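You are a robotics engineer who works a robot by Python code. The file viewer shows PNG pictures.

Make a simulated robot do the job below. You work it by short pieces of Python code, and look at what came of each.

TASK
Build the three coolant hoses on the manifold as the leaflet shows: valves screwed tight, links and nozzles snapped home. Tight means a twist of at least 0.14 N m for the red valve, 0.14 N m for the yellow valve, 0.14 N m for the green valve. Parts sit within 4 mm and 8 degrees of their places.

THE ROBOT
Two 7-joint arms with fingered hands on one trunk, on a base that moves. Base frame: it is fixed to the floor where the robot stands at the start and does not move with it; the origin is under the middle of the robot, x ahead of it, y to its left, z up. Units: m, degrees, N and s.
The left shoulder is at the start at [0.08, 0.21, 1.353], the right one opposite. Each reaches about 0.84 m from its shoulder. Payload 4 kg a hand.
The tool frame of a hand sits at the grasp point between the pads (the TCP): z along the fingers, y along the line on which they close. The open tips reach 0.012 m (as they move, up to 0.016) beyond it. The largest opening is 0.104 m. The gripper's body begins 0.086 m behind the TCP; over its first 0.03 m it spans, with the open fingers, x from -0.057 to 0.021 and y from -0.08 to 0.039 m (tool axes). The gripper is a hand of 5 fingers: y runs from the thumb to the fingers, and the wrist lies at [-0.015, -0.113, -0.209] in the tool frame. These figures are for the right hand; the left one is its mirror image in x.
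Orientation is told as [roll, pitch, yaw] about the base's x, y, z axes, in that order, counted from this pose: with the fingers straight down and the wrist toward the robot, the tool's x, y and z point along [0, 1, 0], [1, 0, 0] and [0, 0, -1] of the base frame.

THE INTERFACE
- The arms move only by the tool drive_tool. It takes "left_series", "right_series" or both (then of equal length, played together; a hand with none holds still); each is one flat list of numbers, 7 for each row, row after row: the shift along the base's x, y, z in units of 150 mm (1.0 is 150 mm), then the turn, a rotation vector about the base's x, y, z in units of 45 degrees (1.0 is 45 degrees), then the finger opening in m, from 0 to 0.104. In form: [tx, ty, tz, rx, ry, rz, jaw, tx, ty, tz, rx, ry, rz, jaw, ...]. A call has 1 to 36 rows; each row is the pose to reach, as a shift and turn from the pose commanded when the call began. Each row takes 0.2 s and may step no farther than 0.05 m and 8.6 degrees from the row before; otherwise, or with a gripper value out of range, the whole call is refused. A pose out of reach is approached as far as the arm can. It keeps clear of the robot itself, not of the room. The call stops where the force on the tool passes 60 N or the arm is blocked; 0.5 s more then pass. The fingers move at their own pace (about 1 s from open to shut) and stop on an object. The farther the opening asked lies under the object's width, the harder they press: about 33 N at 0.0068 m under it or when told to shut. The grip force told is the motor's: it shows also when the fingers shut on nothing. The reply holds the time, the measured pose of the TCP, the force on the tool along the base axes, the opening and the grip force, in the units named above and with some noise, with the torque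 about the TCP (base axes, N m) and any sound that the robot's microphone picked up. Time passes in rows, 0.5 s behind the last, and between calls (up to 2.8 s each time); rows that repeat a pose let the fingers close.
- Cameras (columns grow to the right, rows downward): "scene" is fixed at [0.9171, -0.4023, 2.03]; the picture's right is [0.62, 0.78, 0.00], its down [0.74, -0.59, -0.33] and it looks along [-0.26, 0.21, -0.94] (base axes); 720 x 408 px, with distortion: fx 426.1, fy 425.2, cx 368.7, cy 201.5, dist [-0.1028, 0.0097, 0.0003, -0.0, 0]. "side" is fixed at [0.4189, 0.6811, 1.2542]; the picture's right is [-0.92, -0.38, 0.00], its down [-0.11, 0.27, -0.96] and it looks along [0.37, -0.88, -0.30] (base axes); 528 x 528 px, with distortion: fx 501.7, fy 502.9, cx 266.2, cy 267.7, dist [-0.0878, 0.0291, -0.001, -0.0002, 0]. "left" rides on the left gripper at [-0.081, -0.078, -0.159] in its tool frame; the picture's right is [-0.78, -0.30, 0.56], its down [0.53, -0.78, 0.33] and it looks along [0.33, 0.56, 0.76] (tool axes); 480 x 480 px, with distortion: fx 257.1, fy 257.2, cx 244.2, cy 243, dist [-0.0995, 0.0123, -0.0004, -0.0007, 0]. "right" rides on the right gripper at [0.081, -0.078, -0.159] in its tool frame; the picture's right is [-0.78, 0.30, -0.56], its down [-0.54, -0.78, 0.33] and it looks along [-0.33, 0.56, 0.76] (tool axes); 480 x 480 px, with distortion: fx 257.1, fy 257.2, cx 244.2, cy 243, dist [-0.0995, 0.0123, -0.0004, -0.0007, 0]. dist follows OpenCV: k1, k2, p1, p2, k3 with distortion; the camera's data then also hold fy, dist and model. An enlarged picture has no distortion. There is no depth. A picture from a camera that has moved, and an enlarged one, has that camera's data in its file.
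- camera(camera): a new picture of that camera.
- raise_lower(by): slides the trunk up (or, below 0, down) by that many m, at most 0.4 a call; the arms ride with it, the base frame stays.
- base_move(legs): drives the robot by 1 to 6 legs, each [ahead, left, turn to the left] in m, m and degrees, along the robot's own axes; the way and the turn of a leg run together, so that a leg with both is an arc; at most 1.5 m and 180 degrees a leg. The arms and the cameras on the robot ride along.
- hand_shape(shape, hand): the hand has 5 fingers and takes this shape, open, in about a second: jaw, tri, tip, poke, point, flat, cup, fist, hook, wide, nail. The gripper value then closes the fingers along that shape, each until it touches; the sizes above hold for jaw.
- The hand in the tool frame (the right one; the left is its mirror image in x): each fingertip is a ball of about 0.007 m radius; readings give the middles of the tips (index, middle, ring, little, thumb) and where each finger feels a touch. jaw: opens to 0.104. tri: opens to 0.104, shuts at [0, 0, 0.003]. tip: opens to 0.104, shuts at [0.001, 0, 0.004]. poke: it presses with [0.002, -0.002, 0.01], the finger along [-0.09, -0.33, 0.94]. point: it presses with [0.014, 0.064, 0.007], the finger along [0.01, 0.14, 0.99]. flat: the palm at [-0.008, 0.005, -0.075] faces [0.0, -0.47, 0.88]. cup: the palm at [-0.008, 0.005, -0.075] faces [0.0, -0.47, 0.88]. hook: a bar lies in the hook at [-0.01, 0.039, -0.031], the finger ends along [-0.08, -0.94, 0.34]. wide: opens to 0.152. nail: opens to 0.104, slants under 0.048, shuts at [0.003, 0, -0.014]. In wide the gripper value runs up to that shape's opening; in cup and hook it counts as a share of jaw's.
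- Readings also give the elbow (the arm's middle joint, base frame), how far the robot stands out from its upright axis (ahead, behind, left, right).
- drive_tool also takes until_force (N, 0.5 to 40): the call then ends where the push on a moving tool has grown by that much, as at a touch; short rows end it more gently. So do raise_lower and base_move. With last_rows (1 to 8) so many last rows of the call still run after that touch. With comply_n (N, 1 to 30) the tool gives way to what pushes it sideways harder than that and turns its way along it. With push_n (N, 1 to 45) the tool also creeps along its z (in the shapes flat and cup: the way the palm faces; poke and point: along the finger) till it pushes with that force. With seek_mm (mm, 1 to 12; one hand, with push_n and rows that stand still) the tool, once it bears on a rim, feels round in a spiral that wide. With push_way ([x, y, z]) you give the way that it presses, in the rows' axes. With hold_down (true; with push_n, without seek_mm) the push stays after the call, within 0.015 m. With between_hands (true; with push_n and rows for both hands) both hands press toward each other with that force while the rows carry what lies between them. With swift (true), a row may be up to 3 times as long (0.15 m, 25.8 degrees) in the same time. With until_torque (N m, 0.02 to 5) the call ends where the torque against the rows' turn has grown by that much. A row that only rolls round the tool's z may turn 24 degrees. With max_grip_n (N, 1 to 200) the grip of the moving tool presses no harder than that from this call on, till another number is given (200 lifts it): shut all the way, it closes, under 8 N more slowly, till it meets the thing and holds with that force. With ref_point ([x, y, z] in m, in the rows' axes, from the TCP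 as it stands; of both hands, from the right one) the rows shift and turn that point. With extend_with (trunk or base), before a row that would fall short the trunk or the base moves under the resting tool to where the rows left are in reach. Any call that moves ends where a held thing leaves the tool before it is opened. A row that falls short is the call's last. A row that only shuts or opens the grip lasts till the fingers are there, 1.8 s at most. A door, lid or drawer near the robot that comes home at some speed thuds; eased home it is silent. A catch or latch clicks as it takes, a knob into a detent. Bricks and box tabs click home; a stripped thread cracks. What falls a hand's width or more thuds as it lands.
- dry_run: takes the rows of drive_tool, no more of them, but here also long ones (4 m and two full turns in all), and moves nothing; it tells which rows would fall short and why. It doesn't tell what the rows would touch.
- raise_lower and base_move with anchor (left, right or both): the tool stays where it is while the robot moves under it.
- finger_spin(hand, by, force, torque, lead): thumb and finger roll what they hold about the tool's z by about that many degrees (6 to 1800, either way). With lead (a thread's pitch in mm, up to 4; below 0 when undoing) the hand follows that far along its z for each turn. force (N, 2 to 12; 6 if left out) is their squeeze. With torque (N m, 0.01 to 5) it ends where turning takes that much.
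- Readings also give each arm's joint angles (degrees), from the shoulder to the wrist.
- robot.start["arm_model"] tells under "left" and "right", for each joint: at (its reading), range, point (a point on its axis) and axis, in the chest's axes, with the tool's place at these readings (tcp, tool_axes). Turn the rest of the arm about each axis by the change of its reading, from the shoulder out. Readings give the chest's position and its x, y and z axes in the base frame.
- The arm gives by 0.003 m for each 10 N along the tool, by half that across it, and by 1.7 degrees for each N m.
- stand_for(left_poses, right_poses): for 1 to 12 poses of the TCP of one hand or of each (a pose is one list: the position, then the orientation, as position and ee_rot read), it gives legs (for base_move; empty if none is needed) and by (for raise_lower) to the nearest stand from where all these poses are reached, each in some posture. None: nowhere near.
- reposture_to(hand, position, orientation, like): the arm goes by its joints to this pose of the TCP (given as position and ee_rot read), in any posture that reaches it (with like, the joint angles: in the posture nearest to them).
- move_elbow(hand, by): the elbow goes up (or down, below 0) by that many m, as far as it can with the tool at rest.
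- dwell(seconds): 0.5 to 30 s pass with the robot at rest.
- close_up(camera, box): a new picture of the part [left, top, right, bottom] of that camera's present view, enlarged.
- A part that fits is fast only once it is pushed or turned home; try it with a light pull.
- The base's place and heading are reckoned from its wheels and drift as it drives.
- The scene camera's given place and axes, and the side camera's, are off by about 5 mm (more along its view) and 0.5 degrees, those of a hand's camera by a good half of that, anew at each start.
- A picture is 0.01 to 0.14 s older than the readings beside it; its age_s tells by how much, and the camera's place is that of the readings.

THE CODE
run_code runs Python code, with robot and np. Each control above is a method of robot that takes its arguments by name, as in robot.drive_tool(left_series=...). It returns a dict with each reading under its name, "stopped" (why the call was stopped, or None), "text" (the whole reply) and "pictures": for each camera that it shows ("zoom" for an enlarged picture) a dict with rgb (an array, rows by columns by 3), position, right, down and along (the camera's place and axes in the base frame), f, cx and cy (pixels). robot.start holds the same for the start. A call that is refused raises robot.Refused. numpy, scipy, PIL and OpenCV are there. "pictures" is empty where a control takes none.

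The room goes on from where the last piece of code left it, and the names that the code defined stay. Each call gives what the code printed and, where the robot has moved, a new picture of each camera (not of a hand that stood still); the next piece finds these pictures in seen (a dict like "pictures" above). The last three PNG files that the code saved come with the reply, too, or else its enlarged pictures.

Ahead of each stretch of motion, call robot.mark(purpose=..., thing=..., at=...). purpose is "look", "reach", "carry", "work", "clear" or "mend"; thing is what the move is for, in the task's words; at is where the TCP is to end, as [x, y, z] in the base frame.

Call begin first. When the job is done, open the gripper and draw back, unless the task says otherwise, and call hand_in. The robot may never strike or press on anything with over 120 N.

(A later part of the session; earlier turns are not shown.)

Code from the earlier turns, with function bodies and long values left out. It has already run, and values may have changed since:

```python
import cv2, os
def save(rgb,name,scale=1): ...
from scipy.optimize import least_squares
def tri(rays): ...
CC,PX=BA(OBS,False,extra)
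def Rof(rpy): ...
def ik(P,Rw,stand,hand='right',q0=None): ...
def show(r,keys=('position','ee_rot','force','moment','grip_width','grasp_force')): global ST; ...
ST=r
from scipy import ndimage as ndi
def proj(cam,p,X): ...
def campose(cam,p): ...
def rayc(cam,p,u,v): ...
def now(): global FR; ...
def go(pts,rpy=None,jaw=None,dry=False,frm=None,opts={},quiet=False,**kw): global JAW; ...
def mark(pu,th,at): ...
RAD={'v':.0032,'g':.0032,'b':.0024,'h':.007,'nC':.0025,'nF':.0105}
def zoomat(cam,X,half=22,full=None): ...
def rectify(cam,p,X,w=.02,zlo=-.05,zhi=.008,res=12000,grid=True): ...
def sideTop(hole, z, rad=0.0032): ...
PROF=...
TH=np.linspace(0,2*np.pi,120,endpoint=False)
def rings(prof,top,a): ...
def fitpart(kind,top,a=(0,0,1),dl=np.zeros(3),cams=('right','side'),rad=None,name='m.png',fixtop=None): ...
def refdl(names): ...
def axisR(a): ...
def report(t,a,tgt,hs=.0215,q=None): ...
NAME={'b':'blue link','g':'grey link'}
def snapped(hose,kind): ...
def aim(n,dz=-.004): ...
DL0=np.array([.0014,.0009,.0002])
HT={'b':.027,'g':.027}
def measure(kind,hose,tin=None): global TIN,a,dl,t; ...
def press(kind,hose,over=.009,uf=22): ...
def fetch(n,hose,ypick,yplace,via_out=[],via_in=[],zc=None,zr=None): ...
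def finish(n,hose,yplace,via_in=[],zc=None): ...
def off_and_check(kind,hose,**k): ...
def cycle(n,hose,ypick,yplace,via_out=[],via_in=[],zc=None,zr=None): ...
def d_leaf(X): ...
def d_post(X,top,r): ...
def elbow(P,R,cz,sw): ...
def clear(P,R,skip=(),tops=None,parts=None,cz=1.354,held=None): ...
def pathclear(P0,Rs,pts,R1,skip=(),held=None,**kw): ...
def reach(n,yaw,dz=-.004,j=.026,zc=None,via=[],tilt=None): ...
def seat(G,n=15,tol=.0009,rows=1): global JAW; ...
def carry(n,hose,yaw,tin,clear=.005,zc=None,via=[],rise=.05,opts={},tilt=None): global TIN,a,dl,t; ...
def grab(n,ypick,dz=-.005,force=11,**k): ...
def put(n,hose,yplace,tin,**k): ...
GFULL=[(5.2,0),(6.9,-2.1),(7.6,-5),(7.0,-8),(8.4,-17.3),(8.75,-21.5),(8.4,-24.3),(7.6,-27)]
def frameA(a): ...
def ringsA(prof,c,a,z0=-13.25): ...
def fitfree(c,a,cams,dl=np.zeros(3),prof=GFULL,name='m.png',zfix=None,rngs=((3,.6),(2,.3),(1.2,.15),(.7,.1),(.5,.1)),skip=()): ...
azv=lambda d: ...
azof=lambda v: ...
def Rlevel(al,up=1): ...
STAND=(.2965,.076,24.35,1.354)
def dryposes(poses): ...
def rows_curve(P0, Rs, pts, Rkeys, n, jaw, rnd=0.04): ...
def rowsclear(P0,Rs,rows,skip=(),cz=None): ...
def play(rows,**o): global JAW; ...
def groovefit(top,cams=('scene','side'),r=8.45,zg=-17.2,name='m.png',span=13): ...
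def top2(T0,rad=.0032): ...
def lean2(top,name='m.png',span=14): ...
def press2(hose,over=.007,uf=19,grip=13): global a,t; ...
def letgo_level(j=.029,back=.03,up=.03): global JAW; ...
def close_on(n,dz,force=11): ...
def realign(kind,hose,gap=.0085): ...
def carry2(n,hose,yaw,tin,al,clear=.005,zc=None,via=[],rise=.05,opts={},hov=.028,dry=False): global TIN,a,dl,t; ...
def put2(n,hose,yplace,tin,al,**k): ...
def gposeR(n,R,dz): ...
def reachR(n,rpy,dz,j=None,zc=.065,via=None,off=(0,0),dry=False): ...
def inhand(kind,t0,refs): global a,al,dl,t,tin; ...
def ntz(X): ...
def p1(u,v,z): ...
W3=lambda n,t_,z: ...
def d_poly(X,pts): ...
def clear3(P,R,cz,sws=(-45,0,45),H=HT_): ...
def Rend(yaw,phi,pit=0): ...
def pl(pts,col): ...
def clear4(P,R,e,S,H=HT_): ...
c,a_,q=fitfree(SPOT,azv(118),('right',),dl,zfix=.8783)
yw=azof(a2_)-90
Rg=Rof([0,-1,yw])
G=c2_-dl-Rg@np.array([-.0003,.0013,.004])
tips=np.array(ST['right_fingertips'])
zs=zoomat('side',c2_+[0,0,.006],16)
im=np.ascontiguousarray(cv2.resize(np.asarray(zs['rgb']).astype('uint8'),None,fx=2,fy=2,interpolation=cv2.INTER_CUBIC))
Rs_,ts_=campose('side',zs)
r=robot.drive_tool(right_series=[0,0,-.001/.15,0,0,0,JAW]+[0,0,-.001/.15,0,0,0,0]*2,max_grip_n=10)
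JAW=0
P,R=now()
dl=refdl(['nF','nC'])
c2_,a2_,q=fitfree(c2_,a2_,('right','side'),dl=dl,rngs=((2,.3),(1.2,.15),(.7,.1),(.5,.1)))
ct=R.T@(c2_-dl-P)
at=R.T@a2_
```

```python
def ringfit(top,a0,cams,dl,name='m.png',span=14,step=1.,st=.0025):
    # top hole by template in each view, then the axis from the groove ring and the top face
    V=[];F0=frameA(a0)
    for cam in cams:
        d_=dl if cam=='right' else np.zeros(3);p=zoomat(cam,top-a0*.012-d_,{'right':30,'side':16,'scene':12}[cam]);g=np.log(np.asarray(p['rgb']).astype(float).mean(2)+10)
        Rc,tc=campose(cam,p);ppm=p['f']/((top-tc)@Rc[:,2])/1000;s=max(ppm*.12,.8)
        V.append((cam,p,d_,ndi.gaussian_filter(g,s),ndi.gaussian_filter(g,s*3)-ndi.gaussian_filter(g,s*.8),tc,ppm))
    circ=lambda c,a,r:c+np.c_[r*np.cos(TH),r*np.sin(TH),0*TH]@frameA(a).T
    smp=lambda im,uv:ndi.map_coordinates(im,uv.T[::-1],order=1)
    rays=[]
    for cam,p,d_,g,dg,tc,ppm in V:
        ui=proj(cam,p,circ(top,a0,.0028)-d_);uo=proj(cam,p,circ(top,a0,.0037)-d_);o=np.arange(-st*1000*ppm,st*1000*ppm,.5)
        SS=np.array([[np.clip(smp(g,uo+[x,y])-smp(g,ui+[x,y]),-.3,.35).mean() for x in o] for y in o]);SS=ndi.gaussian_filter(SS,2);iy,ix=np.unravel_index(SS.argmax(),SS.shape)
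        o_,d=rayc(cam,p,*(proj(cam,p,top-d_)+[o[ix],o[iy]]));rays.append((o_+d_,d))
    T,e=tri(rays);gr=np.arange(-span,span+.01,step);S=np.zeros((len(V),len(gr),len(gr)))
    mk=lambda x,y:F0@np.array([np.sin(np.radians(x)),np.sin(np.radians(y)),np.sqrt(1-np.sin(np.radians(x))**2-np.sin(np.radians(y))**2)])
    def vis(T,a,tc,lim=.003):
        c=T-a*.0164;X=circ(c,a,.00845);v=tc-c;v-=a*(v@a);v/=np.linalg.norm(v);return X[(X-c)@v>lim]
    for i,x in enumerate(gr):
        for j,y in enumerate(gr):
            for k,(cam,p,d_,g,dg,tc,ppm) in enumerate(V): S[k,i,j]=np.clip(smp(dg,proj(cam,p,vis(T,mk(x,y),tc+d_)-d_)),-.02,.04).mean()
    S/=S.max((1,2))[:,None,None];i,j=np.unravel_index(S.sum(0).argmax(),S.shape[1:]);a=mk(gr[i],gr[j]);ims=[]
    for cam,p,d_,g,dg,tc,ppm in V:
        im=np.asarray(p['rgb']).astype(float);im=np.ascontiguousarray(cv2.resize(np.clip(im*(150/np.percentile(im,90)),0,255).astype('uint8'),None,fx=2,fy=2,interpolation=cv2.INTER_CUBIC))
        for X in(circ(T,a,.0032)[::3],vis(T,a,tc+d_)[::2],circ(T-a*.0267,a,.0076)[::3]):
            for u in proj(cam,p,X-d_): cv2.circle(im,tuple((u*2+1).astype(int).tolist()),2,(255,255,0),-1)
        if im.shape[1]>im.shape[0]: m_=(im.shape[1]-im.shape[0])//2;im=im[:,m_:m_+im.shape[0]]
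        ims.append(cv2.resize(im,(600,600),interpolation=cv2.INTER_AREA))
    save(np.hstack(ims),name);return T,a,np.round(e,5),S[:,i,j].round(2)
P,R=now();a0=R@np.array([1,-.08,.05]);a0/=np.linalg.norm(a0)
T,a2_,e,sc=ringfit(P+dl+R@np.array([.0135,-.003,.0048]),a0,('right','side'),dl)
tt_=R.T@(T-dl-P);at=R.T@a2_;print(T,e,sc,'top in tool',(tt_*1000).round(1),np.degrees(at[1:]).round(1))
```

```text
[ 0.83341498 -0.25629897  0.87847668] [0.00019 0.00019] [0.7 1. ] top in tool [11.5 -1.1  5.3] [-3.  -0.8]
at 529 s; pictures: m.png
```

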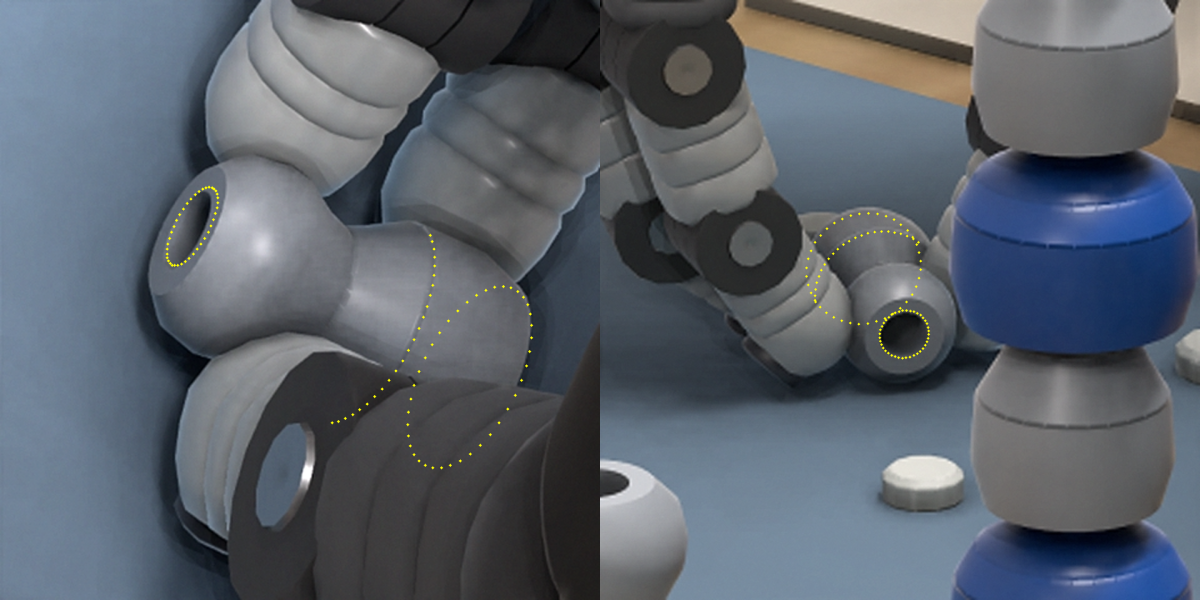

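```python
P,R=now()
for al_ in(92,100):
    R1=Rlevel(al_);R1=axisR(R1@at).T@R1
    H=PX['vg']-DL0+[0,0,.027+.0055]-R1@tt_
    rows=rows_curve(P,R,[P+[-.01,.012,.115],H+[.0,-.015,.04],H+[0,0,.012],H],[(.22,R),(.88,R1)],22,0,rnd=[.06,.04,.01])
    print(al_,H,rowsclear(P,R,rows))
    rr=np.vstack([rows,rows[-1]+[0,0,-.02/.15,0,0,0,0]])
    print(robot.dry_run(right_series=[float(x) for x in rr.ravel()])['text'].split('\nright fingertips')[0],ik(H,R1,STAND,q0=np.array([40,10,0,80,90,-80,-20.]))[0].round(0))
```

```text
max step 0.022 6.4
92 [ 0.6753256  -0.03465104  1.01647327] [(38, 'leaf', 18, 0.875), (42, 'leaf', 18, 0.885), (50, 'leaf', 18, 0.902), (60, 'leaf', 18, 0.924), (68, 'leaf', 17, 0.945), (72, 'leaf', 17, 0.965), (79, 'leaf', 17, 0.98), (89, 'leaf', 17, 0.991), (100, 'leaf', 17, 0.997), (102, 'vg', 35, 1.001), (104, 'vg', 35, 1.006), (106, 'vg', 35, 1.01), (104, 'vg', 10, 1.015), (86, 'vg', 10, 1.018), (70, 'vg', 10, 1.015), (58, 'vg', 10, 1.013), (50, 'vg', 25, 1.01), (38, 'vg', 25, 1.002), (25, 'vg', 25, 0.983), (14, 'vg', 25, 0.965), (7, 'vg', 25, 0.956), (4, 'vg', 25, 0.952)]
every row is in reach [  50.  -16.   20.   89.   90. -101.  -14.]
max step 0.022 6.3
100 [ 0.67607758 -0.03450328  1.01647327] [(38, 'leaf', 18, 0.875), (42, 'leaf', 18, 0.885), (50, 'leaf', 18, 0.902), (60, 'leaf', 18, 0.924), (68, 'leaf', 17, 0.945), (72, 'leaf', 17, 0.965), (79, 'leaf', 17, 0.98), (88, 'leaf', 17, 0.991), (98, 'leaf', 17, 0.997), (102, 'vg', 35, 1.001), (102, 'vg', 35, 1.005), (103, 'vg', 35, 1.01), (106, 'vg', 10, 1.014), (88, 'vg', 10, 1.018), (72, 'vg', 10, 1.015), (60, 'vg', 10, 1.013), (48, 'vg', 25, 1.01), (38, 'vg', 25, 1.002), (25, 'vg', 25, 0.984), (14, 'vg', 25, 0.965), (7, 'vg', 25, 0.956), (4, 'vg', 25, 0.952)]
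right hand would fall short: row 18, 19, 20, 21, 22, 23 (row 18: joint 3, 6 at its end (1 is at the shoulder); short by 0.01 m and 3.0 degrees; another posture of the arm reaches the last pose; with extend_with the robot looks for a place from which the rows are in reach) [  51.  -10.   19.   85.   86. -108.  -13.]
at 529 s; pictures: scene, side
```

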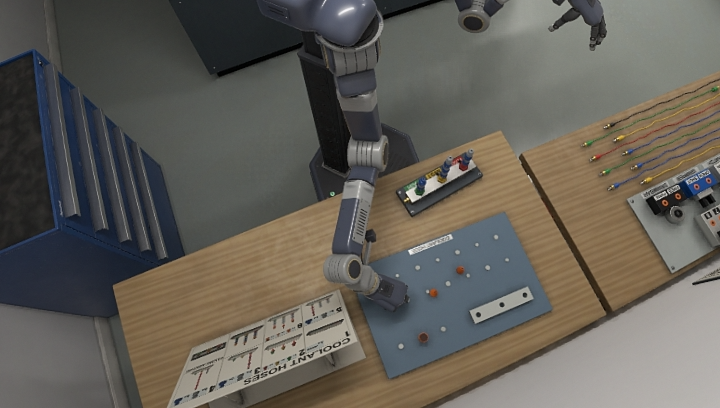

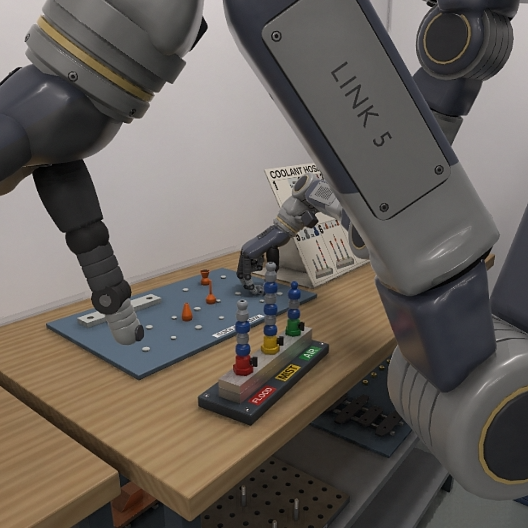

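```python
P,R=now();R1=Rlevel(87);R1=axisR(R1@at).T@R1
H=PX['vg']-DL0+[0,0,.027+.006]-R1@tt_
rows=rows_curve(P,R,[P+[-.01,.012,.115],H+[.0,-.015,.04],H+[0,0,.012],H],[(.22,R),(.88,R1)],21,0,rnd=[.06,.04,.01])
assert min(c[0] for c in rowsclear(P,R,rows))>=3
mark('carry','grey link',H-[0,0,.016])
r=play(rows);assert not r['stopped']
P,R=now();dl=refdl(['vy','vr'])
T,a,e,sc=ringfit(P+dl+R@tt_,R@at,('side','scene'),dl,st=.004);print(e,sc)
t=T;report(t,a,PX['vg'])
save(zoomat('right',P,60)['rgb'],'r.png',1.3)
```

```text
max step 0.023 6.8
t 534.2 stop: None position=[0.6746, -0.0347, 1.0181] ee_rot=[88.8, 2.6, -3.0] force=[0.3, 0.1, 0.3] moment=[-0.01, 0.01, 0.0] grip_width=0.0071 grasp_force=9.6
   | right_touch: [[0.0079, 0.0055, 0.005], [-0.0093, 0.0075, 0.0038], -, -, [-0.0024, -0.0087, 0.0029]]
   | right joints allow a turn about the tool's z of: [70.0, -50.0]
   at [ 0.6741 -0.0339  1.0188] q [41.9, -21.3, 25.3, 92.7, 95.7, -93.2, -15.2] elbow [0.3374, -0.0384, 1.0811] chest z 1.3509 tips [[0.0073, 0.0102, 0.0038], [-0.0091, 0.0106, 0.0041], [0.0002, -0.014, 0.0031]]
dl [ 1.6 -0.8 -0.7] [('vy', np.float64(0.1)), ('vr', np.float64(0.0))]
[6.e-05 6.e-05] [0.96 0.99]
top [-1.9  0.6 33.4] socket [-1.8 -1.8 12. ] lean [-0.3  6.2] lean in tool [57.  -3.3] top in tool [10.9 -2.4  6.7] None
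at 534 s; pictures: scene, right, side, m.png, r.png
```

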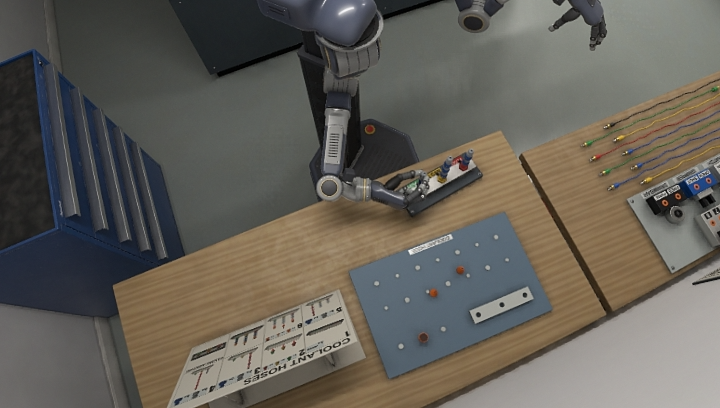

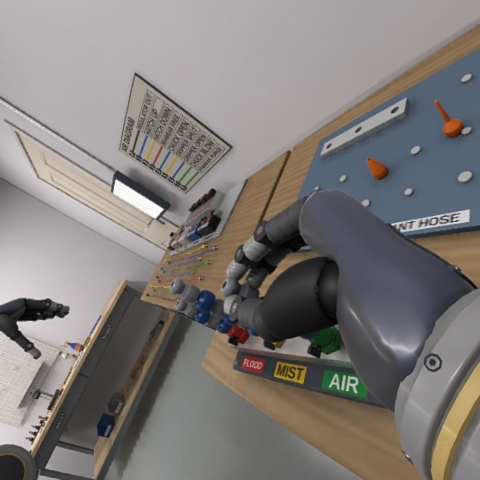

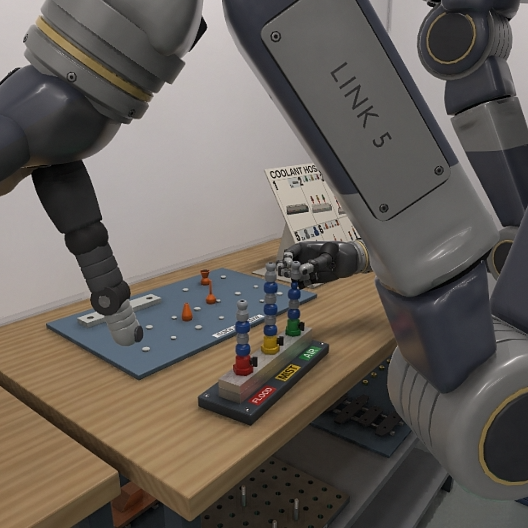

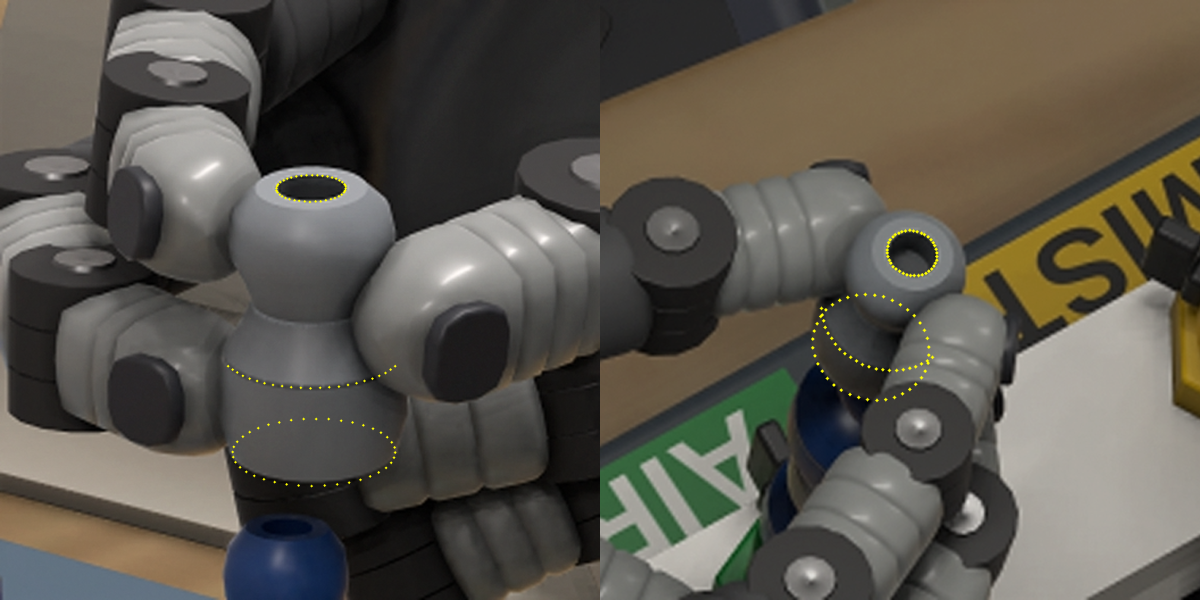

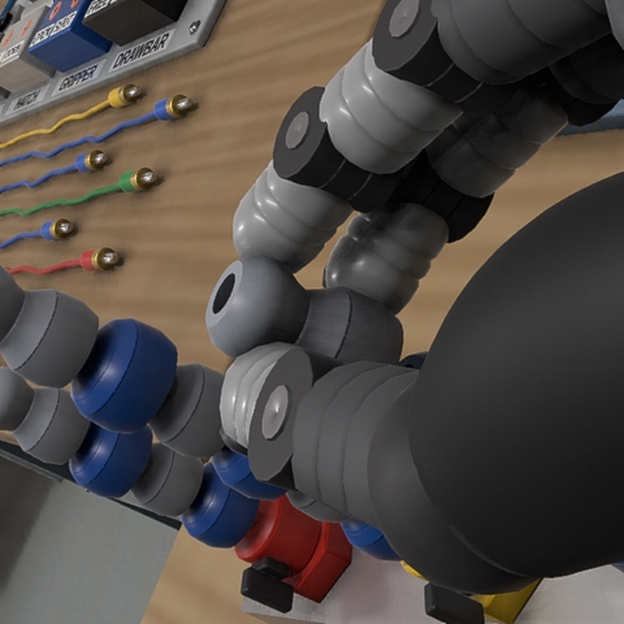

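```python
ok=press2('vg');print(ok)
P,R=now();T,a2,e,sc=ringfit(t,a,('side','scene'),dl,name='m2.png');print(e,sc);report(T,a2,PX['vg'])
```

```text
t 536.7 stop: None position=[0.6776, -0.0345, 0.9978] ee_rot=[95.4, 3.2, -2.4] force=[-0.9, -0.7, 9.4] moment=[0.04, 0.01, -0.01] grip_width=0.0068 grasp_force=12.6
   | right_touch: [[0.0094, 0.0044, 0.0053], [-0.0087, 0.0059, 0.0044], -, -, [0.0003, -0.0094, 0.0046]]
   | right joints allow a turn about the tool's z of: [80.0, -50.0]
   | heard: snap
top [ 0.9 -0.3 16.8] socket [ 1.9 -0.3 -4.6] lean [-2.5  0. ] lean in tool [56.8 -5.7] top in tool [13.8 -2.9  7.6] ([np.float64(0.08), np.float64(0.41), np.float64(0.45)], array([0.96, 0.93, 0.96]))
True
[0.0001 0.0001] [0.88 0.94]
top [ 0.9 -0.2 16.8] socket [ 2.9 -1.3 -4.5] lean [-5.5  3. ] lean in tool [56.  -8.8] top in tool [13.8 -3.   7.7] None
at 537 s; pictures: scene, right, side, m.png, m2.png
```

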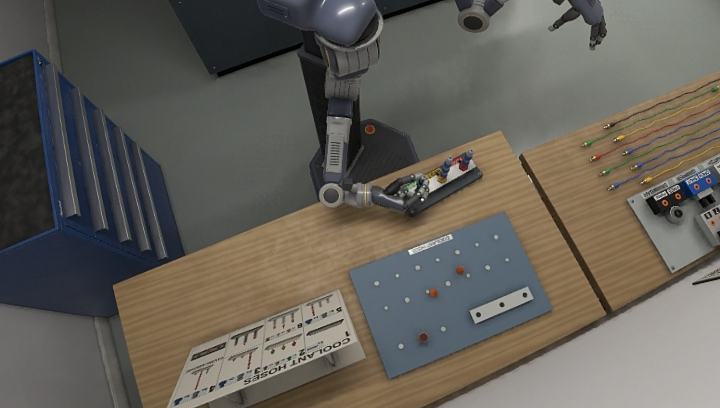

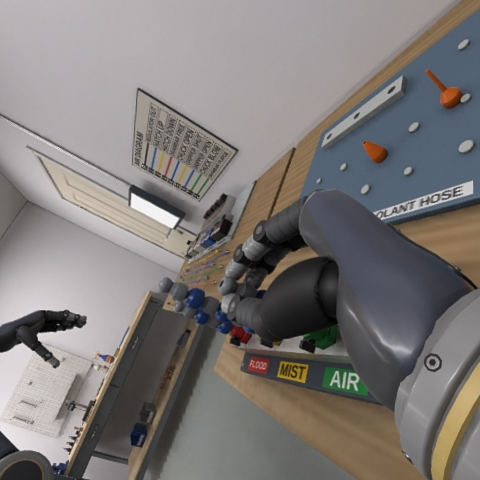

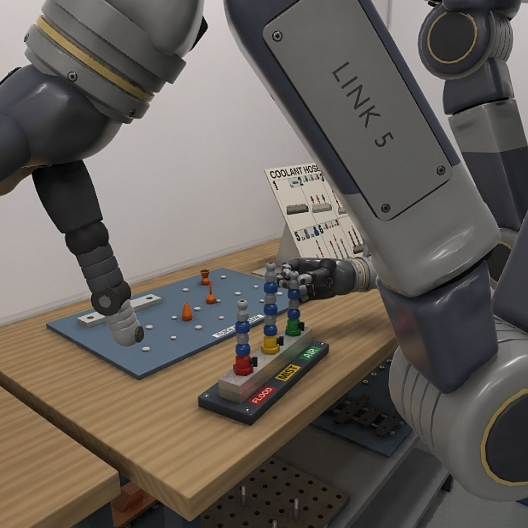

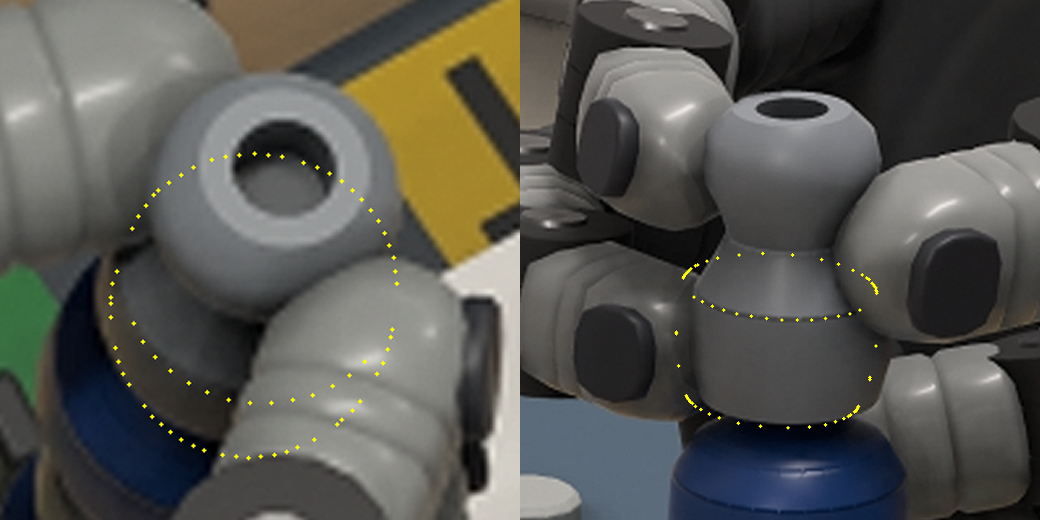

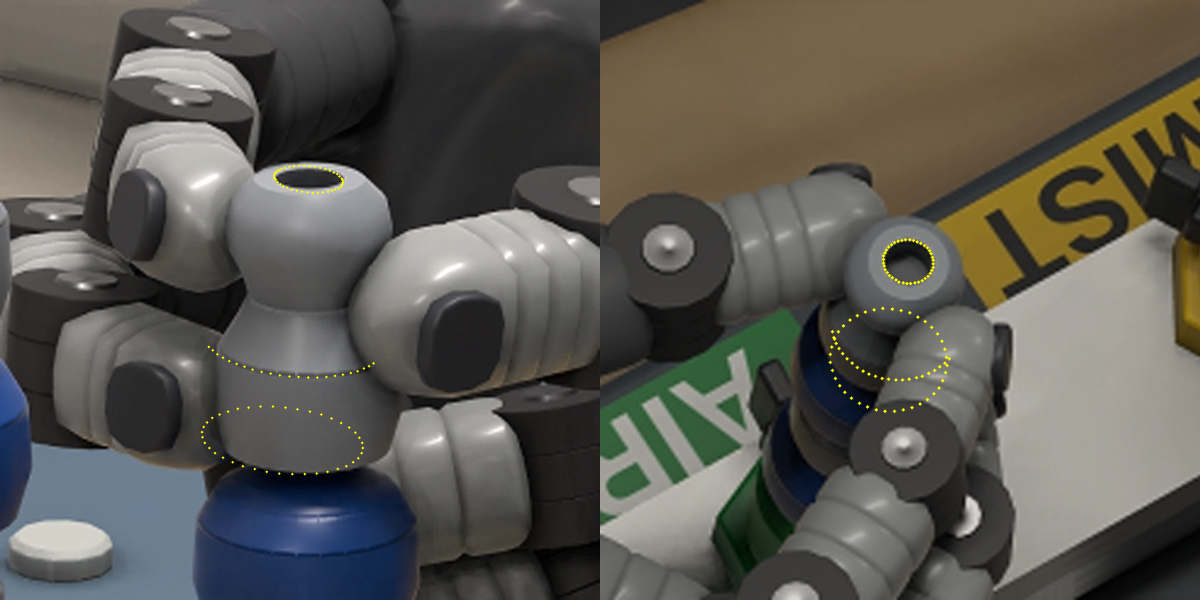

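```python
snapped('vg','g');letgo_level()
zt=sideTop('hG',PX['vg'][2],RAD['vg']);print(zt,(PX['vg'][2]-PX['hG'][2])*1000,top2(PX['vg']),PX['vg'])
ims=[]
for n in('nF','nN','nC'):
    X=np.array([*PX[n][:2],.8695]);zs=zoomat('side',X+[0,0,.024],18);ims.append(rectify('side',zs,X,w=.018,zlo=-.006,zhi=.056,res=14000))
save(np.hstack(ims),'n.png')
```

```text
[(6, 'vg', 25, 0.926), (13, 'vg', 25, 0.938), (18, 'vg', 25, 0.945)]
t 539.1 stop: None position=[0.6763, -0.0648, 1.0259] ee_rot=[95.2, 3.5, -2.5] force=[-1.2, 0.1, -0.2] moment=[0.01, 0.03, 0.03] grip_width=0.029 grasp_force=0.1
   | right joints allow a turn about the tool's z of: [60.0, -40.0]
   at [ 0.6758 -0.0645  1.0268] q [42.2, -16.2, 31.0, 86.9, 97.6, -100.6, -10.9] elbow [0.3616, -0.0437, 1.0671] chest z 1.3518 tips [[0.0095, 0.0211, 0.0037], [-0.0087, 0.0222, 0.0041], [-0.0003, -0.0224, 0.0022]]
(np.float64(106.25), -0.06, np.float64(0.45)) 106.28999999999999 (array([ 0.67608266, -0.02837193,  1.01254228]), np.float64(0.07), np.float64(0.41), np.float64(0.45)) [ 0.67604508 -0.02830026  1.01261615]
at 539 s; pictures: scene, right, side, n.png
```

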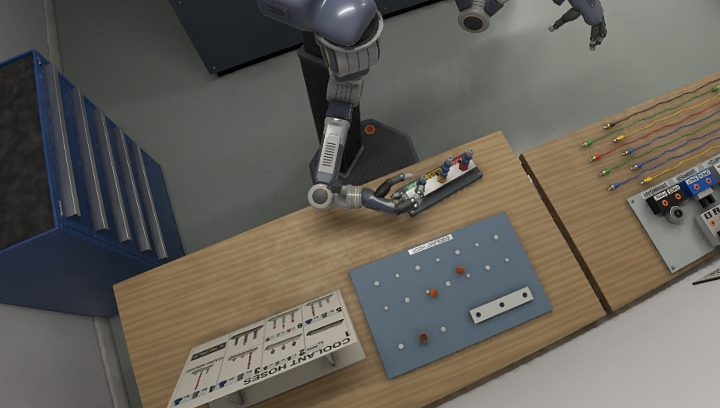

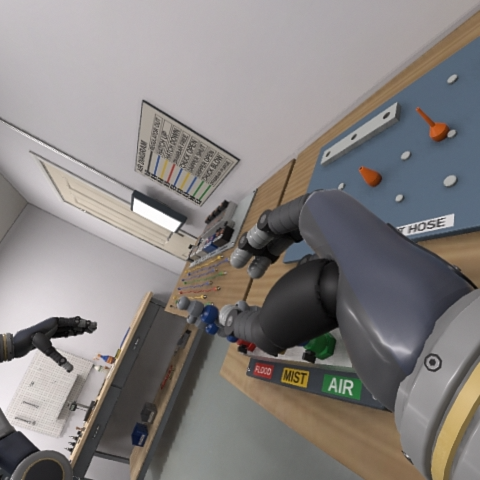

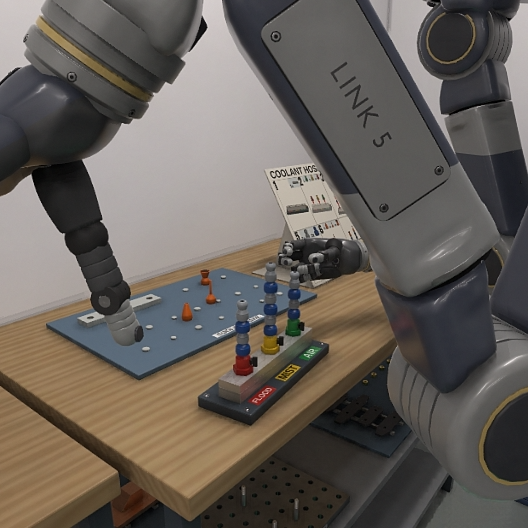

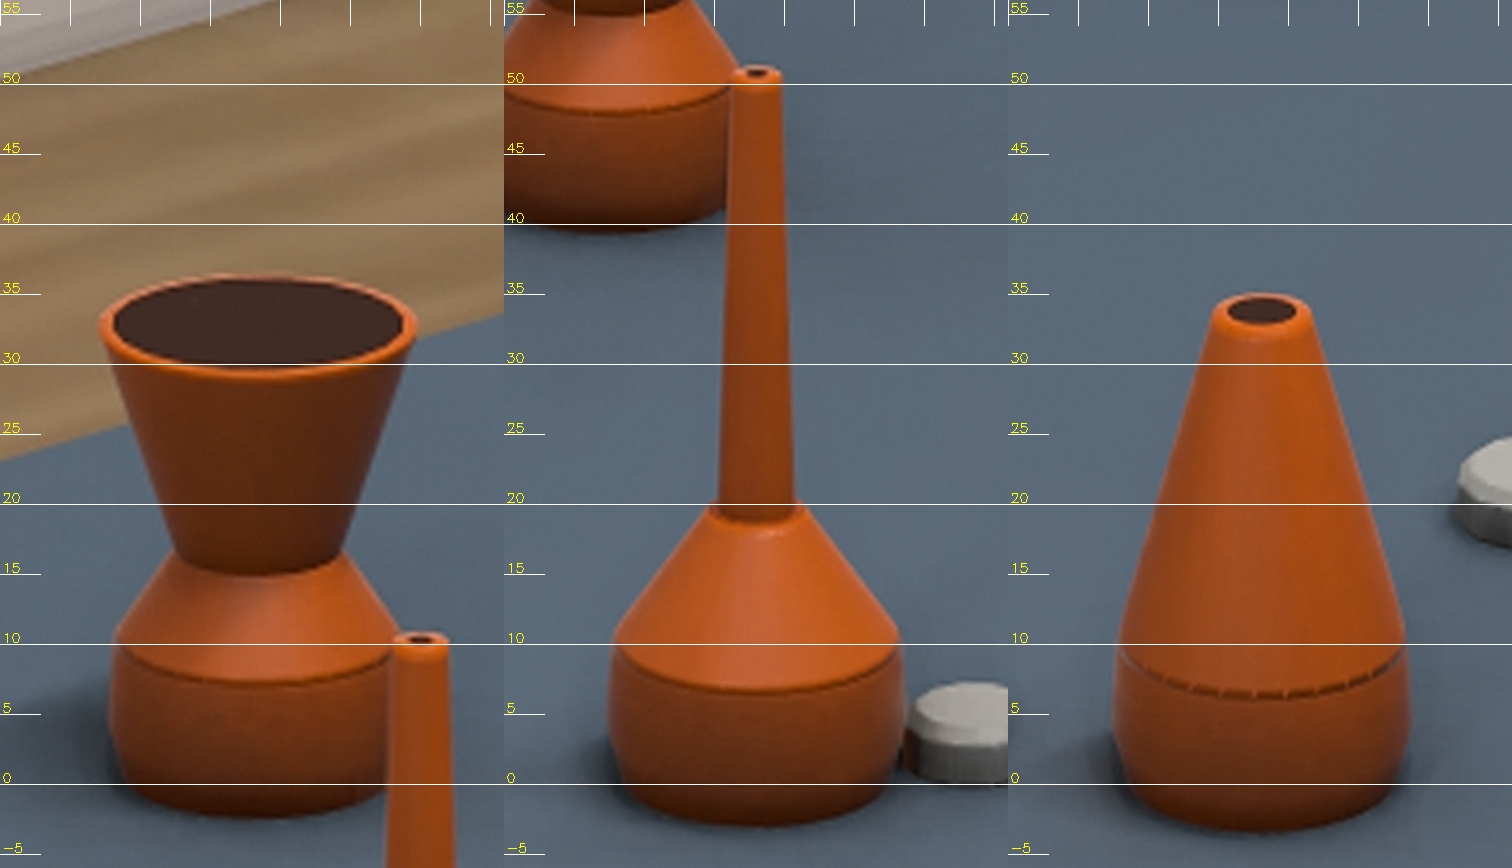

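```python
SK=[(9.3,0),(10.2,2.7),(10.65,5.5),(10.3,9.7),(10.25,10.7)]
NP={'nF':SK+[(5.9,16.7),(11.3,32.5),(10.9,33)],'nN':SK+[(3.6,19.6),(2.7,20),(1.8,50.3),(1.5,50.9)],'nC':SK+[(3.6,33.3),(3.1,34)]}
NAME.update(nF='flared nozzle',nN='needle nozzle',nC='cone nozzle');HT.update(nF=.033,nN=.0509,nC=.034)
SDF={}
for k,pr in NP.items():
    m=np.zeros((1200,1000),'uint8');poly=np.array(pr+[(-r_,h_) for r_,h_ in pr[::-1]]);cv2.fillPoly(m,[np.round(np.c_[500+poly[:,0]*10,300+poly[:,1]*10]*16).astype('int32')],1,cv2.LINE_8,4)
    SDF[k]=ndi.gaussian_filter((ndi.distance_transform_edt(1-m)-ndi.distance_transform_edt(m))/10+.04,1)[:,500:]
def orange(rgb):
    g=ndi.gaussian_filter(np.asarray(rgb).astype(float),(.7,.7,0));return (g[...,0]-np.maximum(g[...,1],g[...,2]))/(g[...,0]+12)
def fitnoz(k,bot,a,cams,dl=np.zeros(3),name='m.png',thr=.33):
    # bot: middle of the socket's mouth; fits the turned shape to the orange outline
    bot=np.array(bot,float);a=np.array(a,float);F0=frameA(a);V=[];H_=HT[k]
    for cam in cams:
        d_=dl if cam=='right' else np.zeros(3);p=zoomat(cam,bot+a*H_*.45-d_,{'right':40,'side':22,'scene':13}[cam]*(1.25 if k=='nN' else 1))
        o_=orange(p['rgb']);up=cv2.resize(o_,None,fx=2,fy=2,interpolation=cv2.INTER_CUBIC);m=ndi.binary_fill_holes(up>thr)
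        cs=cv2.findContours(m.astype('uint8'),cv2.RETR_EXTERNAL,cv2.CHAIN_APPROX_NONE)[0];uv=np.vstack([c[:,0] for c in cs if len(c)>60]).astype(float)[::4];uv=(uv-.5)/2
        Rc,tc=campose(cam,p);D=np.c_[(uv[:,0]-p['cx'])/p['f'],(uv[:,1]-p['cy'])/p['f'],np.ones(len(uv))]@Rc.T;D/=np.linalg.norm(D,axis=1)[:,None]
        o0,d0=rayc(cam,p,*uv[0]);D=np.array([rayc(cam,p,*u)[1] for u in uv]) if np.linalg.norm(d0/np.linalg.norm(d0)-D[0])>2e-5 else D
        V.append([cam,p,d_,o0+d_,D,uv])
    un=lambda x:(x[:3]/1000,F0@np.array([x[3]/25,x[4]/25,1])/np.linalg.norm([x[3]/25,x[4]/25,1]))
    ss=np.arange(-.03,.03,.0004)
    def sd(x,o,D):
        b,a=un(x);c=b+a*H_*.4;X=o+(((c-o)@D.T)[:,None]+ss)[...,None]*D[:,None]-b;h_=X@a;r_=np.sqrt(np.maximum((X*X).sum(-1)-h_*h_,0))
        return ndi.map_coordinates(SDF[k],[300+h_*1e4,r_*1e4],order=1,mode='nearest').min(1)
    x=np.r_[bot*1000,0,0];x00=x.copy()
    for v in V: keep=sd(x,v[3],v[4])<5;v[4]=v[4][keep];v[5]=v[5][keep]
    for fs in(1.5,.6,.25,.12):
        def res(x): return np.concatenate([(lambda s:np.where(s>0,s*1.6,s))(sd(x,v[3],v[4]))*np.sqrt(300/len(v[4])) for v in V]+[(x-x00)*.05])
        s=least_squares(res,x,loss='cauchy',f_scale=fs,diff_step=None,x_scale=1.,jac=lambda x:np.stack([(res(x+e)-res(x-e))/.1 for e in np.eye(5)*.05],1),max_nfev=25);x=s.x
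    b,a=un(x);ims=[];inl=[]
    for cam,p,d_,o,D,uv in V:
        im=np.ascontiguousarray(np.asarray(p['rgb']).astype('uint8'));s_=sd(x,o,D);inl.append(round(float((np.abs(s_)<.3).mean()),2))
        m=np.zeros(im.shape[:2],'uint8');pr=[(r_,h_-H_*1000) for r_,h_ in NP[k]]
        for i in range(len(pr)-1): cv2.fillConvexPoly(m,(cv2.convexHull(proj(cam,p,rings(pr[i:i+2],b+a*H_,a)-d_).astype('float32'))[:,0]*16).astype('int32'),1,cv2.LINE_8,4)
        cv2.drawContours(im,cv2.findContours(m,cv2.RETR_EXTERNAL,cv2.CHAIN_APPROX_NONE)[0],-1,(255,255,0),1)
        for u in uv[np.abs(s_)>=.3][::2]: cv2.circle(im,tuple(np.round(u).astype(int).tolist()),1,(0,255,255),-1)
        if im.shape[1]>im.shape[0]: m_=(im.shape[1]-im.shape[0])//2;im=im[:,m_:m_+im.shape[0]]
        ims.append(cv2.resize(im,(480,480)))
    if name: save(np.hstack(ims),name)
    return b,a,inl
NB={}
for k in('nF','nN','nC'):
    b,a_,inl=fitnoz(k,[*PX[k][:2],.8695],[0,0,1],('side','scene'),name=k+'.png');NB[k]=b;print(k,b.round(4),np.degrees(a_[:2]).round(1),inl,PX[k])
```

```text
nF [ 0.982  -0.2758  0.8698] [ 3.6 -2. ] [0.47, 0.57] [ 0.98371437 -0.27674009  0.90242439]
nN [ 0.9132 -0.1763  0.8693] [  6. -10.] [0.62, 0.34] [ 0.91421489 -0.17817519  0.92019582]
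nC [ 0.9122 -0.0787  0.8686] [  7.8 -13. ] [0.73, 0.45] [ 0.91355927 -0.08072802  0.9035042 ]
at 539 s; pictures: nF.png, nN.png, nC.png
```

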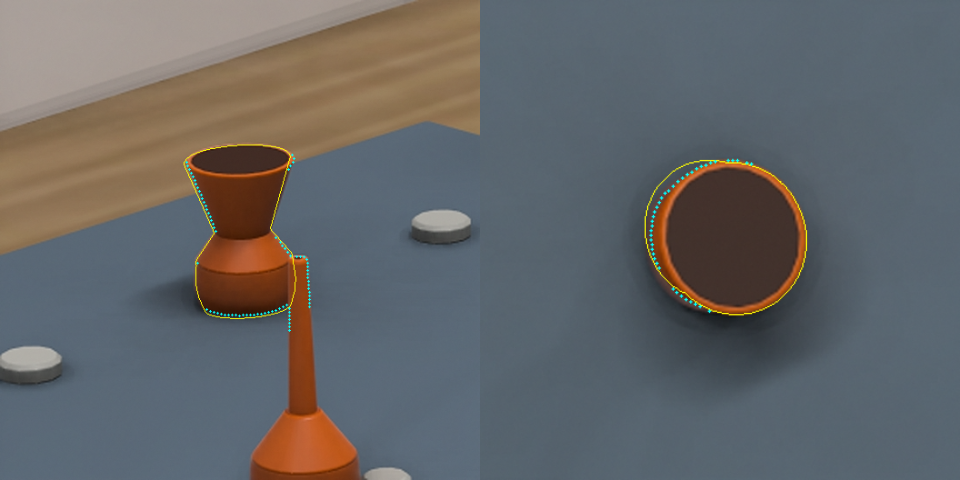

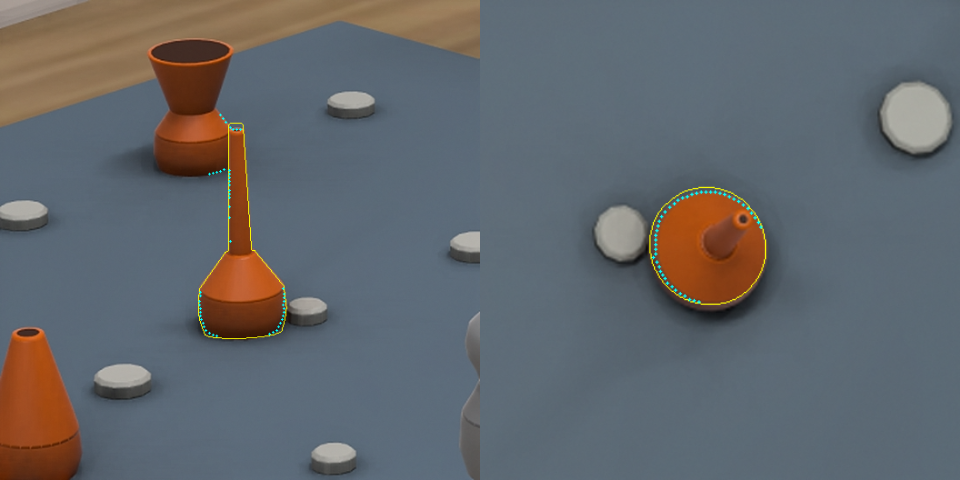

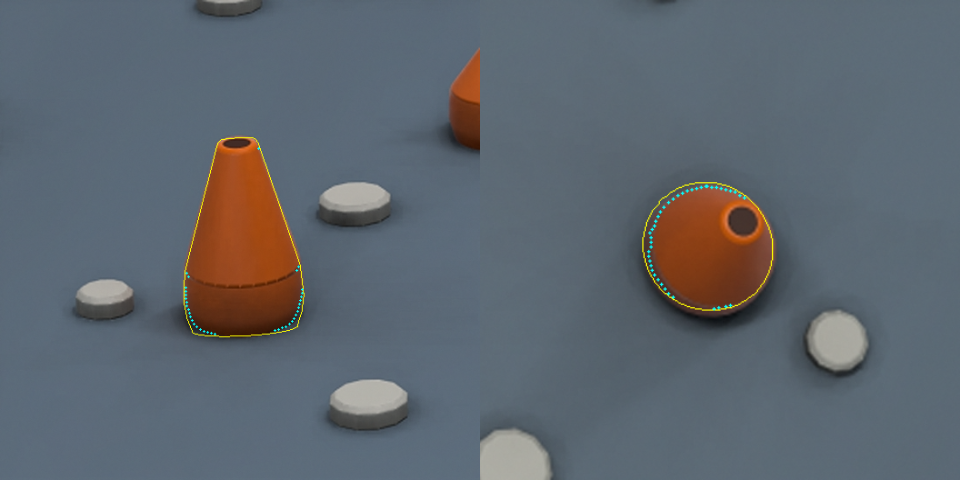

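```python
for k in('nF','nN','nC'):
    H_=HT[k]*1000;PROF[k]=[(8.3,13.5-H_),(10.25,10.5-H_),(10.65,5.5-H_),(10.2,2.7-H_),(9.3,-H_)]
RAD.update(nF=.0104,nN=.0008,nC=.00245)
P,R=now();dl=refdl(['nC','vy'])
for k in('nF','nN','nC'):
    t_,a_,q=fitpart(k,PX[k],dl=dl,cams=('right','side'),name=k+'.png');print(k,((t_-PX[k])*1000).round(1),np.degrees(a_[:2]).round(1),q)
for y in range(-30,41,10):
    Rg=Rof([-2,-4,y]);G=PX['nF']+[0,0,-.0153]-Rg@np.array([0,.001,.0037])
    print(y,clear(G,Rg,skip=('nF',)),ik(G,Rg,STAND,q0=np.array([40,30,10,60,0,-80,0.]))[0].round(0))
```

```text
dl [1.3 0.  0.8] [('nC', np.float64(0.0)), ('vy', np.float64(0.1))]
nF [-0.7  0.4  0.6] [-1.9  2.9] 0.034
nN [-0.3  0.3  0.7] [-0.1  0. ] 0.035
nC [-0.1 -0.   0. ] [-0.4  0. ] 0.073
-30 (61, 'vg', 35, np.float64(0.509)) [ 38.  31.   8.  57. -15. -47.  14.]
-20 (66, 'vg', 35, np.float64(0.509)) [ 41.  31.   8.  57.  -3. -46.  -4.]
-10 (70, 'vg', 35, np.float64(0.512)) [ 44.  31.   8.  56.   8. -47. -22.]
0 (57, 'leaf', 20, np.float64(0.52)) [ 47.  33.   8.  53.  18. -50. -38.]
10 (35, 'leaf', 20, np.float64(0.531)) [ 48.  36.  10.  48.  24. -55. -54.]
20 (14, 'leaf', 20, np.float64(0.546)) [ 50.  41.  13.  42.  28. -59. -68.]
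30 (-5, 'leaf', 20, np.float64(0.563)) [ 51.  46.  16.  33.  29. -64. -80.]
40 (-19, 'leaf', 20, np.float64(0.582)) [ 53.  53.  19.  21.  27. -67. -92.]
at 539 s; pictures: nF.png, nN.png, nC.png
```

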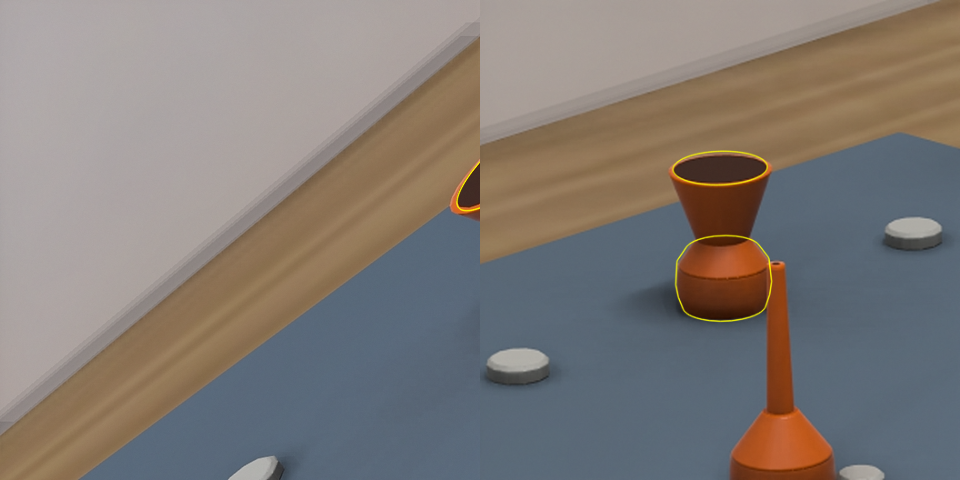

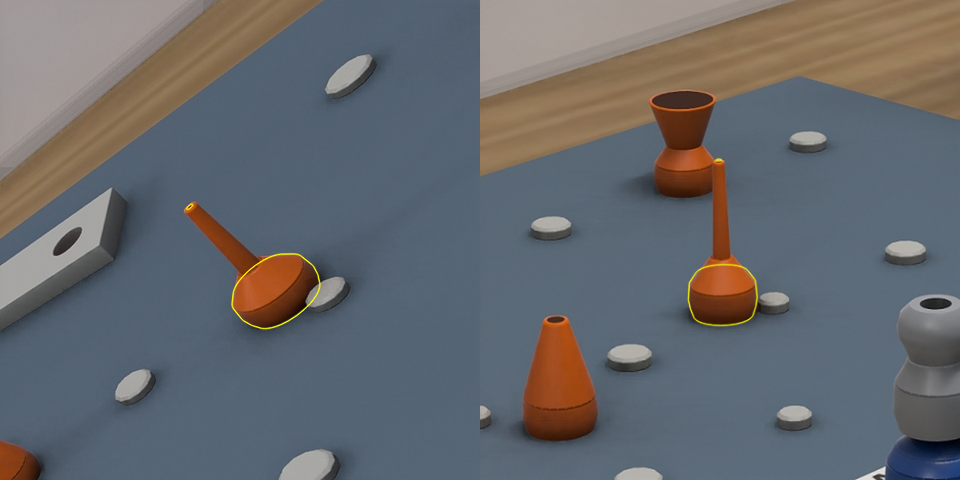

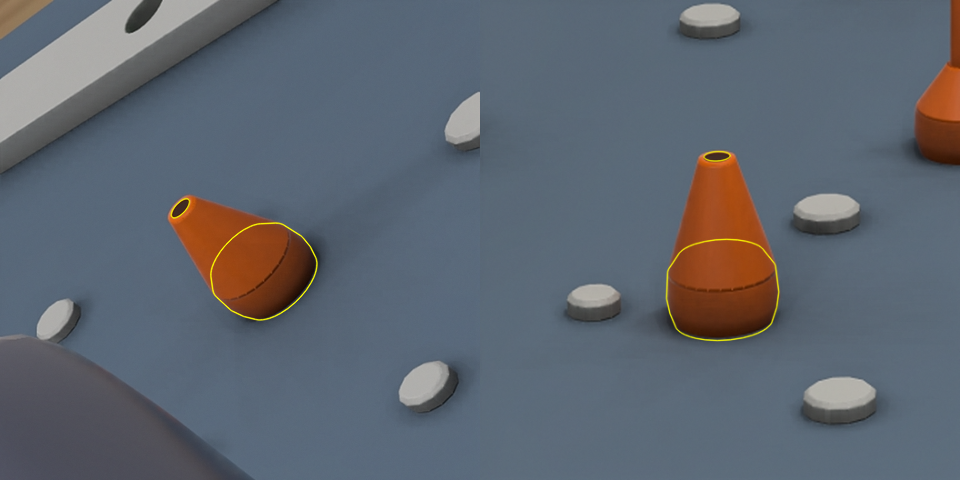

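```python
PIN=np.array([.0003,.0012,0.]);DZN={'nF':-.0112,'nN':-.0509+.0088+.004,'nC':-.034+.0088+.004}
P,R=now();Rg=Rof([-1,-3,-6]);G=gposeR('nF',Rg,DZN['nF'])-DL0
rows=rows_curve(P,R,[P+[.05,-.04,.03],G+[-.01,.005,.085],G],[(.05,R),(.72,Rg)],20,.036,rnd=[.05,.045])
print(rowsclear(P,R,rows,skip=('nF',)));print(robot.dry_run(right_series=[float(x) for x in rows.ravel()])['text'].split('\nright fingertips')[0])
print([(np.round((P+rw[:3]*.15-G)*1000)).tolist() for rw in rows[-8:]])
```

```text
max step 0.028 7.2
[(22, 'vg', 25, 0.95), (31, 'vg', 10, 0.976), (46, 'vg', 10, 0.996), (67, 'vg', 10, 1.009), (88, 'vg', 10, 1.016), (111, 'vg', 10, 1.018), (106, 'vg', 35, 1.016), (98, 'vg', 35, 1.009), (92, 'vg', 35, 1.002), (85, 'nN', 25, 0.996), (80, 'nN', 25, 0.989), (75, 'vg', 35, 0.983), (70, 'vg', 35, 0.977), (68, 'vg', 35, 0.968), (68, 'vg', 35, 0.951), (70, 'vg', 35, 0.927), (71, 'vg', 35, 0.906), (69, 'leaf', 20, 0.891), (67, 'leaf', 20, 0.882), (66, 'leaf', 20, 0.878)]
every row is in reach
[[-54.0, 35.0, 99.0], [-32.0, 20.0, 90.0], [-15.0, 9.0, 73.0], [-6.0, 3.0, 49.0], [-3.0, 2.0, 28.0], [-2.0, 1.0, 13.0], [-0.0, 0.0, 4.0], [0.0, 0.0, 0.0]]
at 539 s; pictures: scene, side
```

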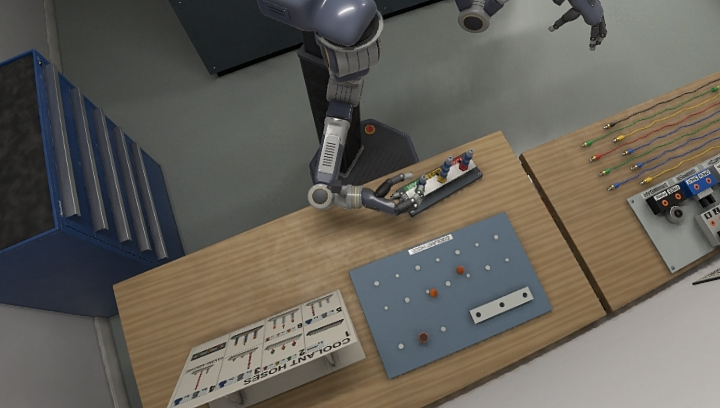

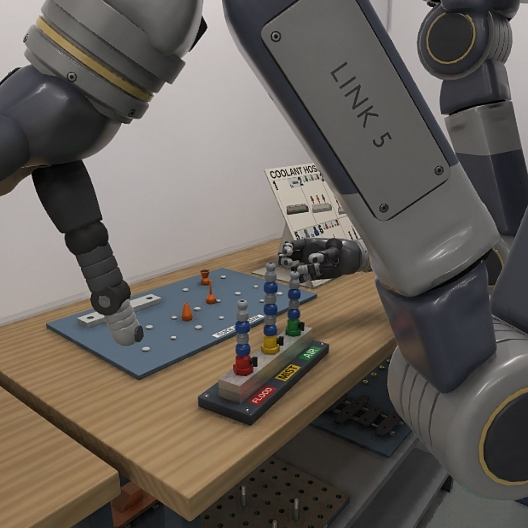

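```python
P,R=now()
rows=rows_curve(P,R,[P+[.05,-.04,.03],G+[0,0,.095],G],[(.05,R),(.7,Rg)],21,.04,rnd=[.05,.045])
assert min(c[0] for c in rowsclear(P,R,rows,skip=('nF',)))>15
mark('reach','flared nozzle',G);r=play(rows)
P,R=now();dl=refdl(['nN','nC'])
t,a,q=fitpart('nF',PX['nF'],dl=dl);print(((t-PX['nF'])*1000).round(1),np.degrees(a[:2]).round(1),q,'neck in tool',(R.T@(t-a*.0153-dl-P)*1000).round(1))
```

```text
max step 0.027 7.1
t 544.2 stop: None position=[0.9815, -0.2772, 0.8916] ee_rot=[-1.0, -3.1, -5.9] force=[0.4, 0.5, 0.6] moment=[-0.04, -0.01, -0.03] grip_width=0.0399 grasp_force=0.1
   | right joints allow a turn about the tool's z of: [100.0, -60.0]
   at [ 0.9814 -0.2777  0.8925] q [40.6, 33.3, 17.9, 55.2, 9.7, -51.1, -32.5] elbow [0.5999, -0.119, 1.0911] chest z 1.351 tips [[0.0094, 0.0273, 0.0038], [-0.0087, 0.0272, 0.0036], [0.0001, -0.0284, 0.0025]]
dl [0.9 0.6 0.1] [('nN', np.float64(0.1))]
[-0.  -0.7  0.5] [-0.2  0.2] 0.024 neck in tool [-0.1  1.2  5.1]
at 544 s; pictures: scene, right, side, m.png
```

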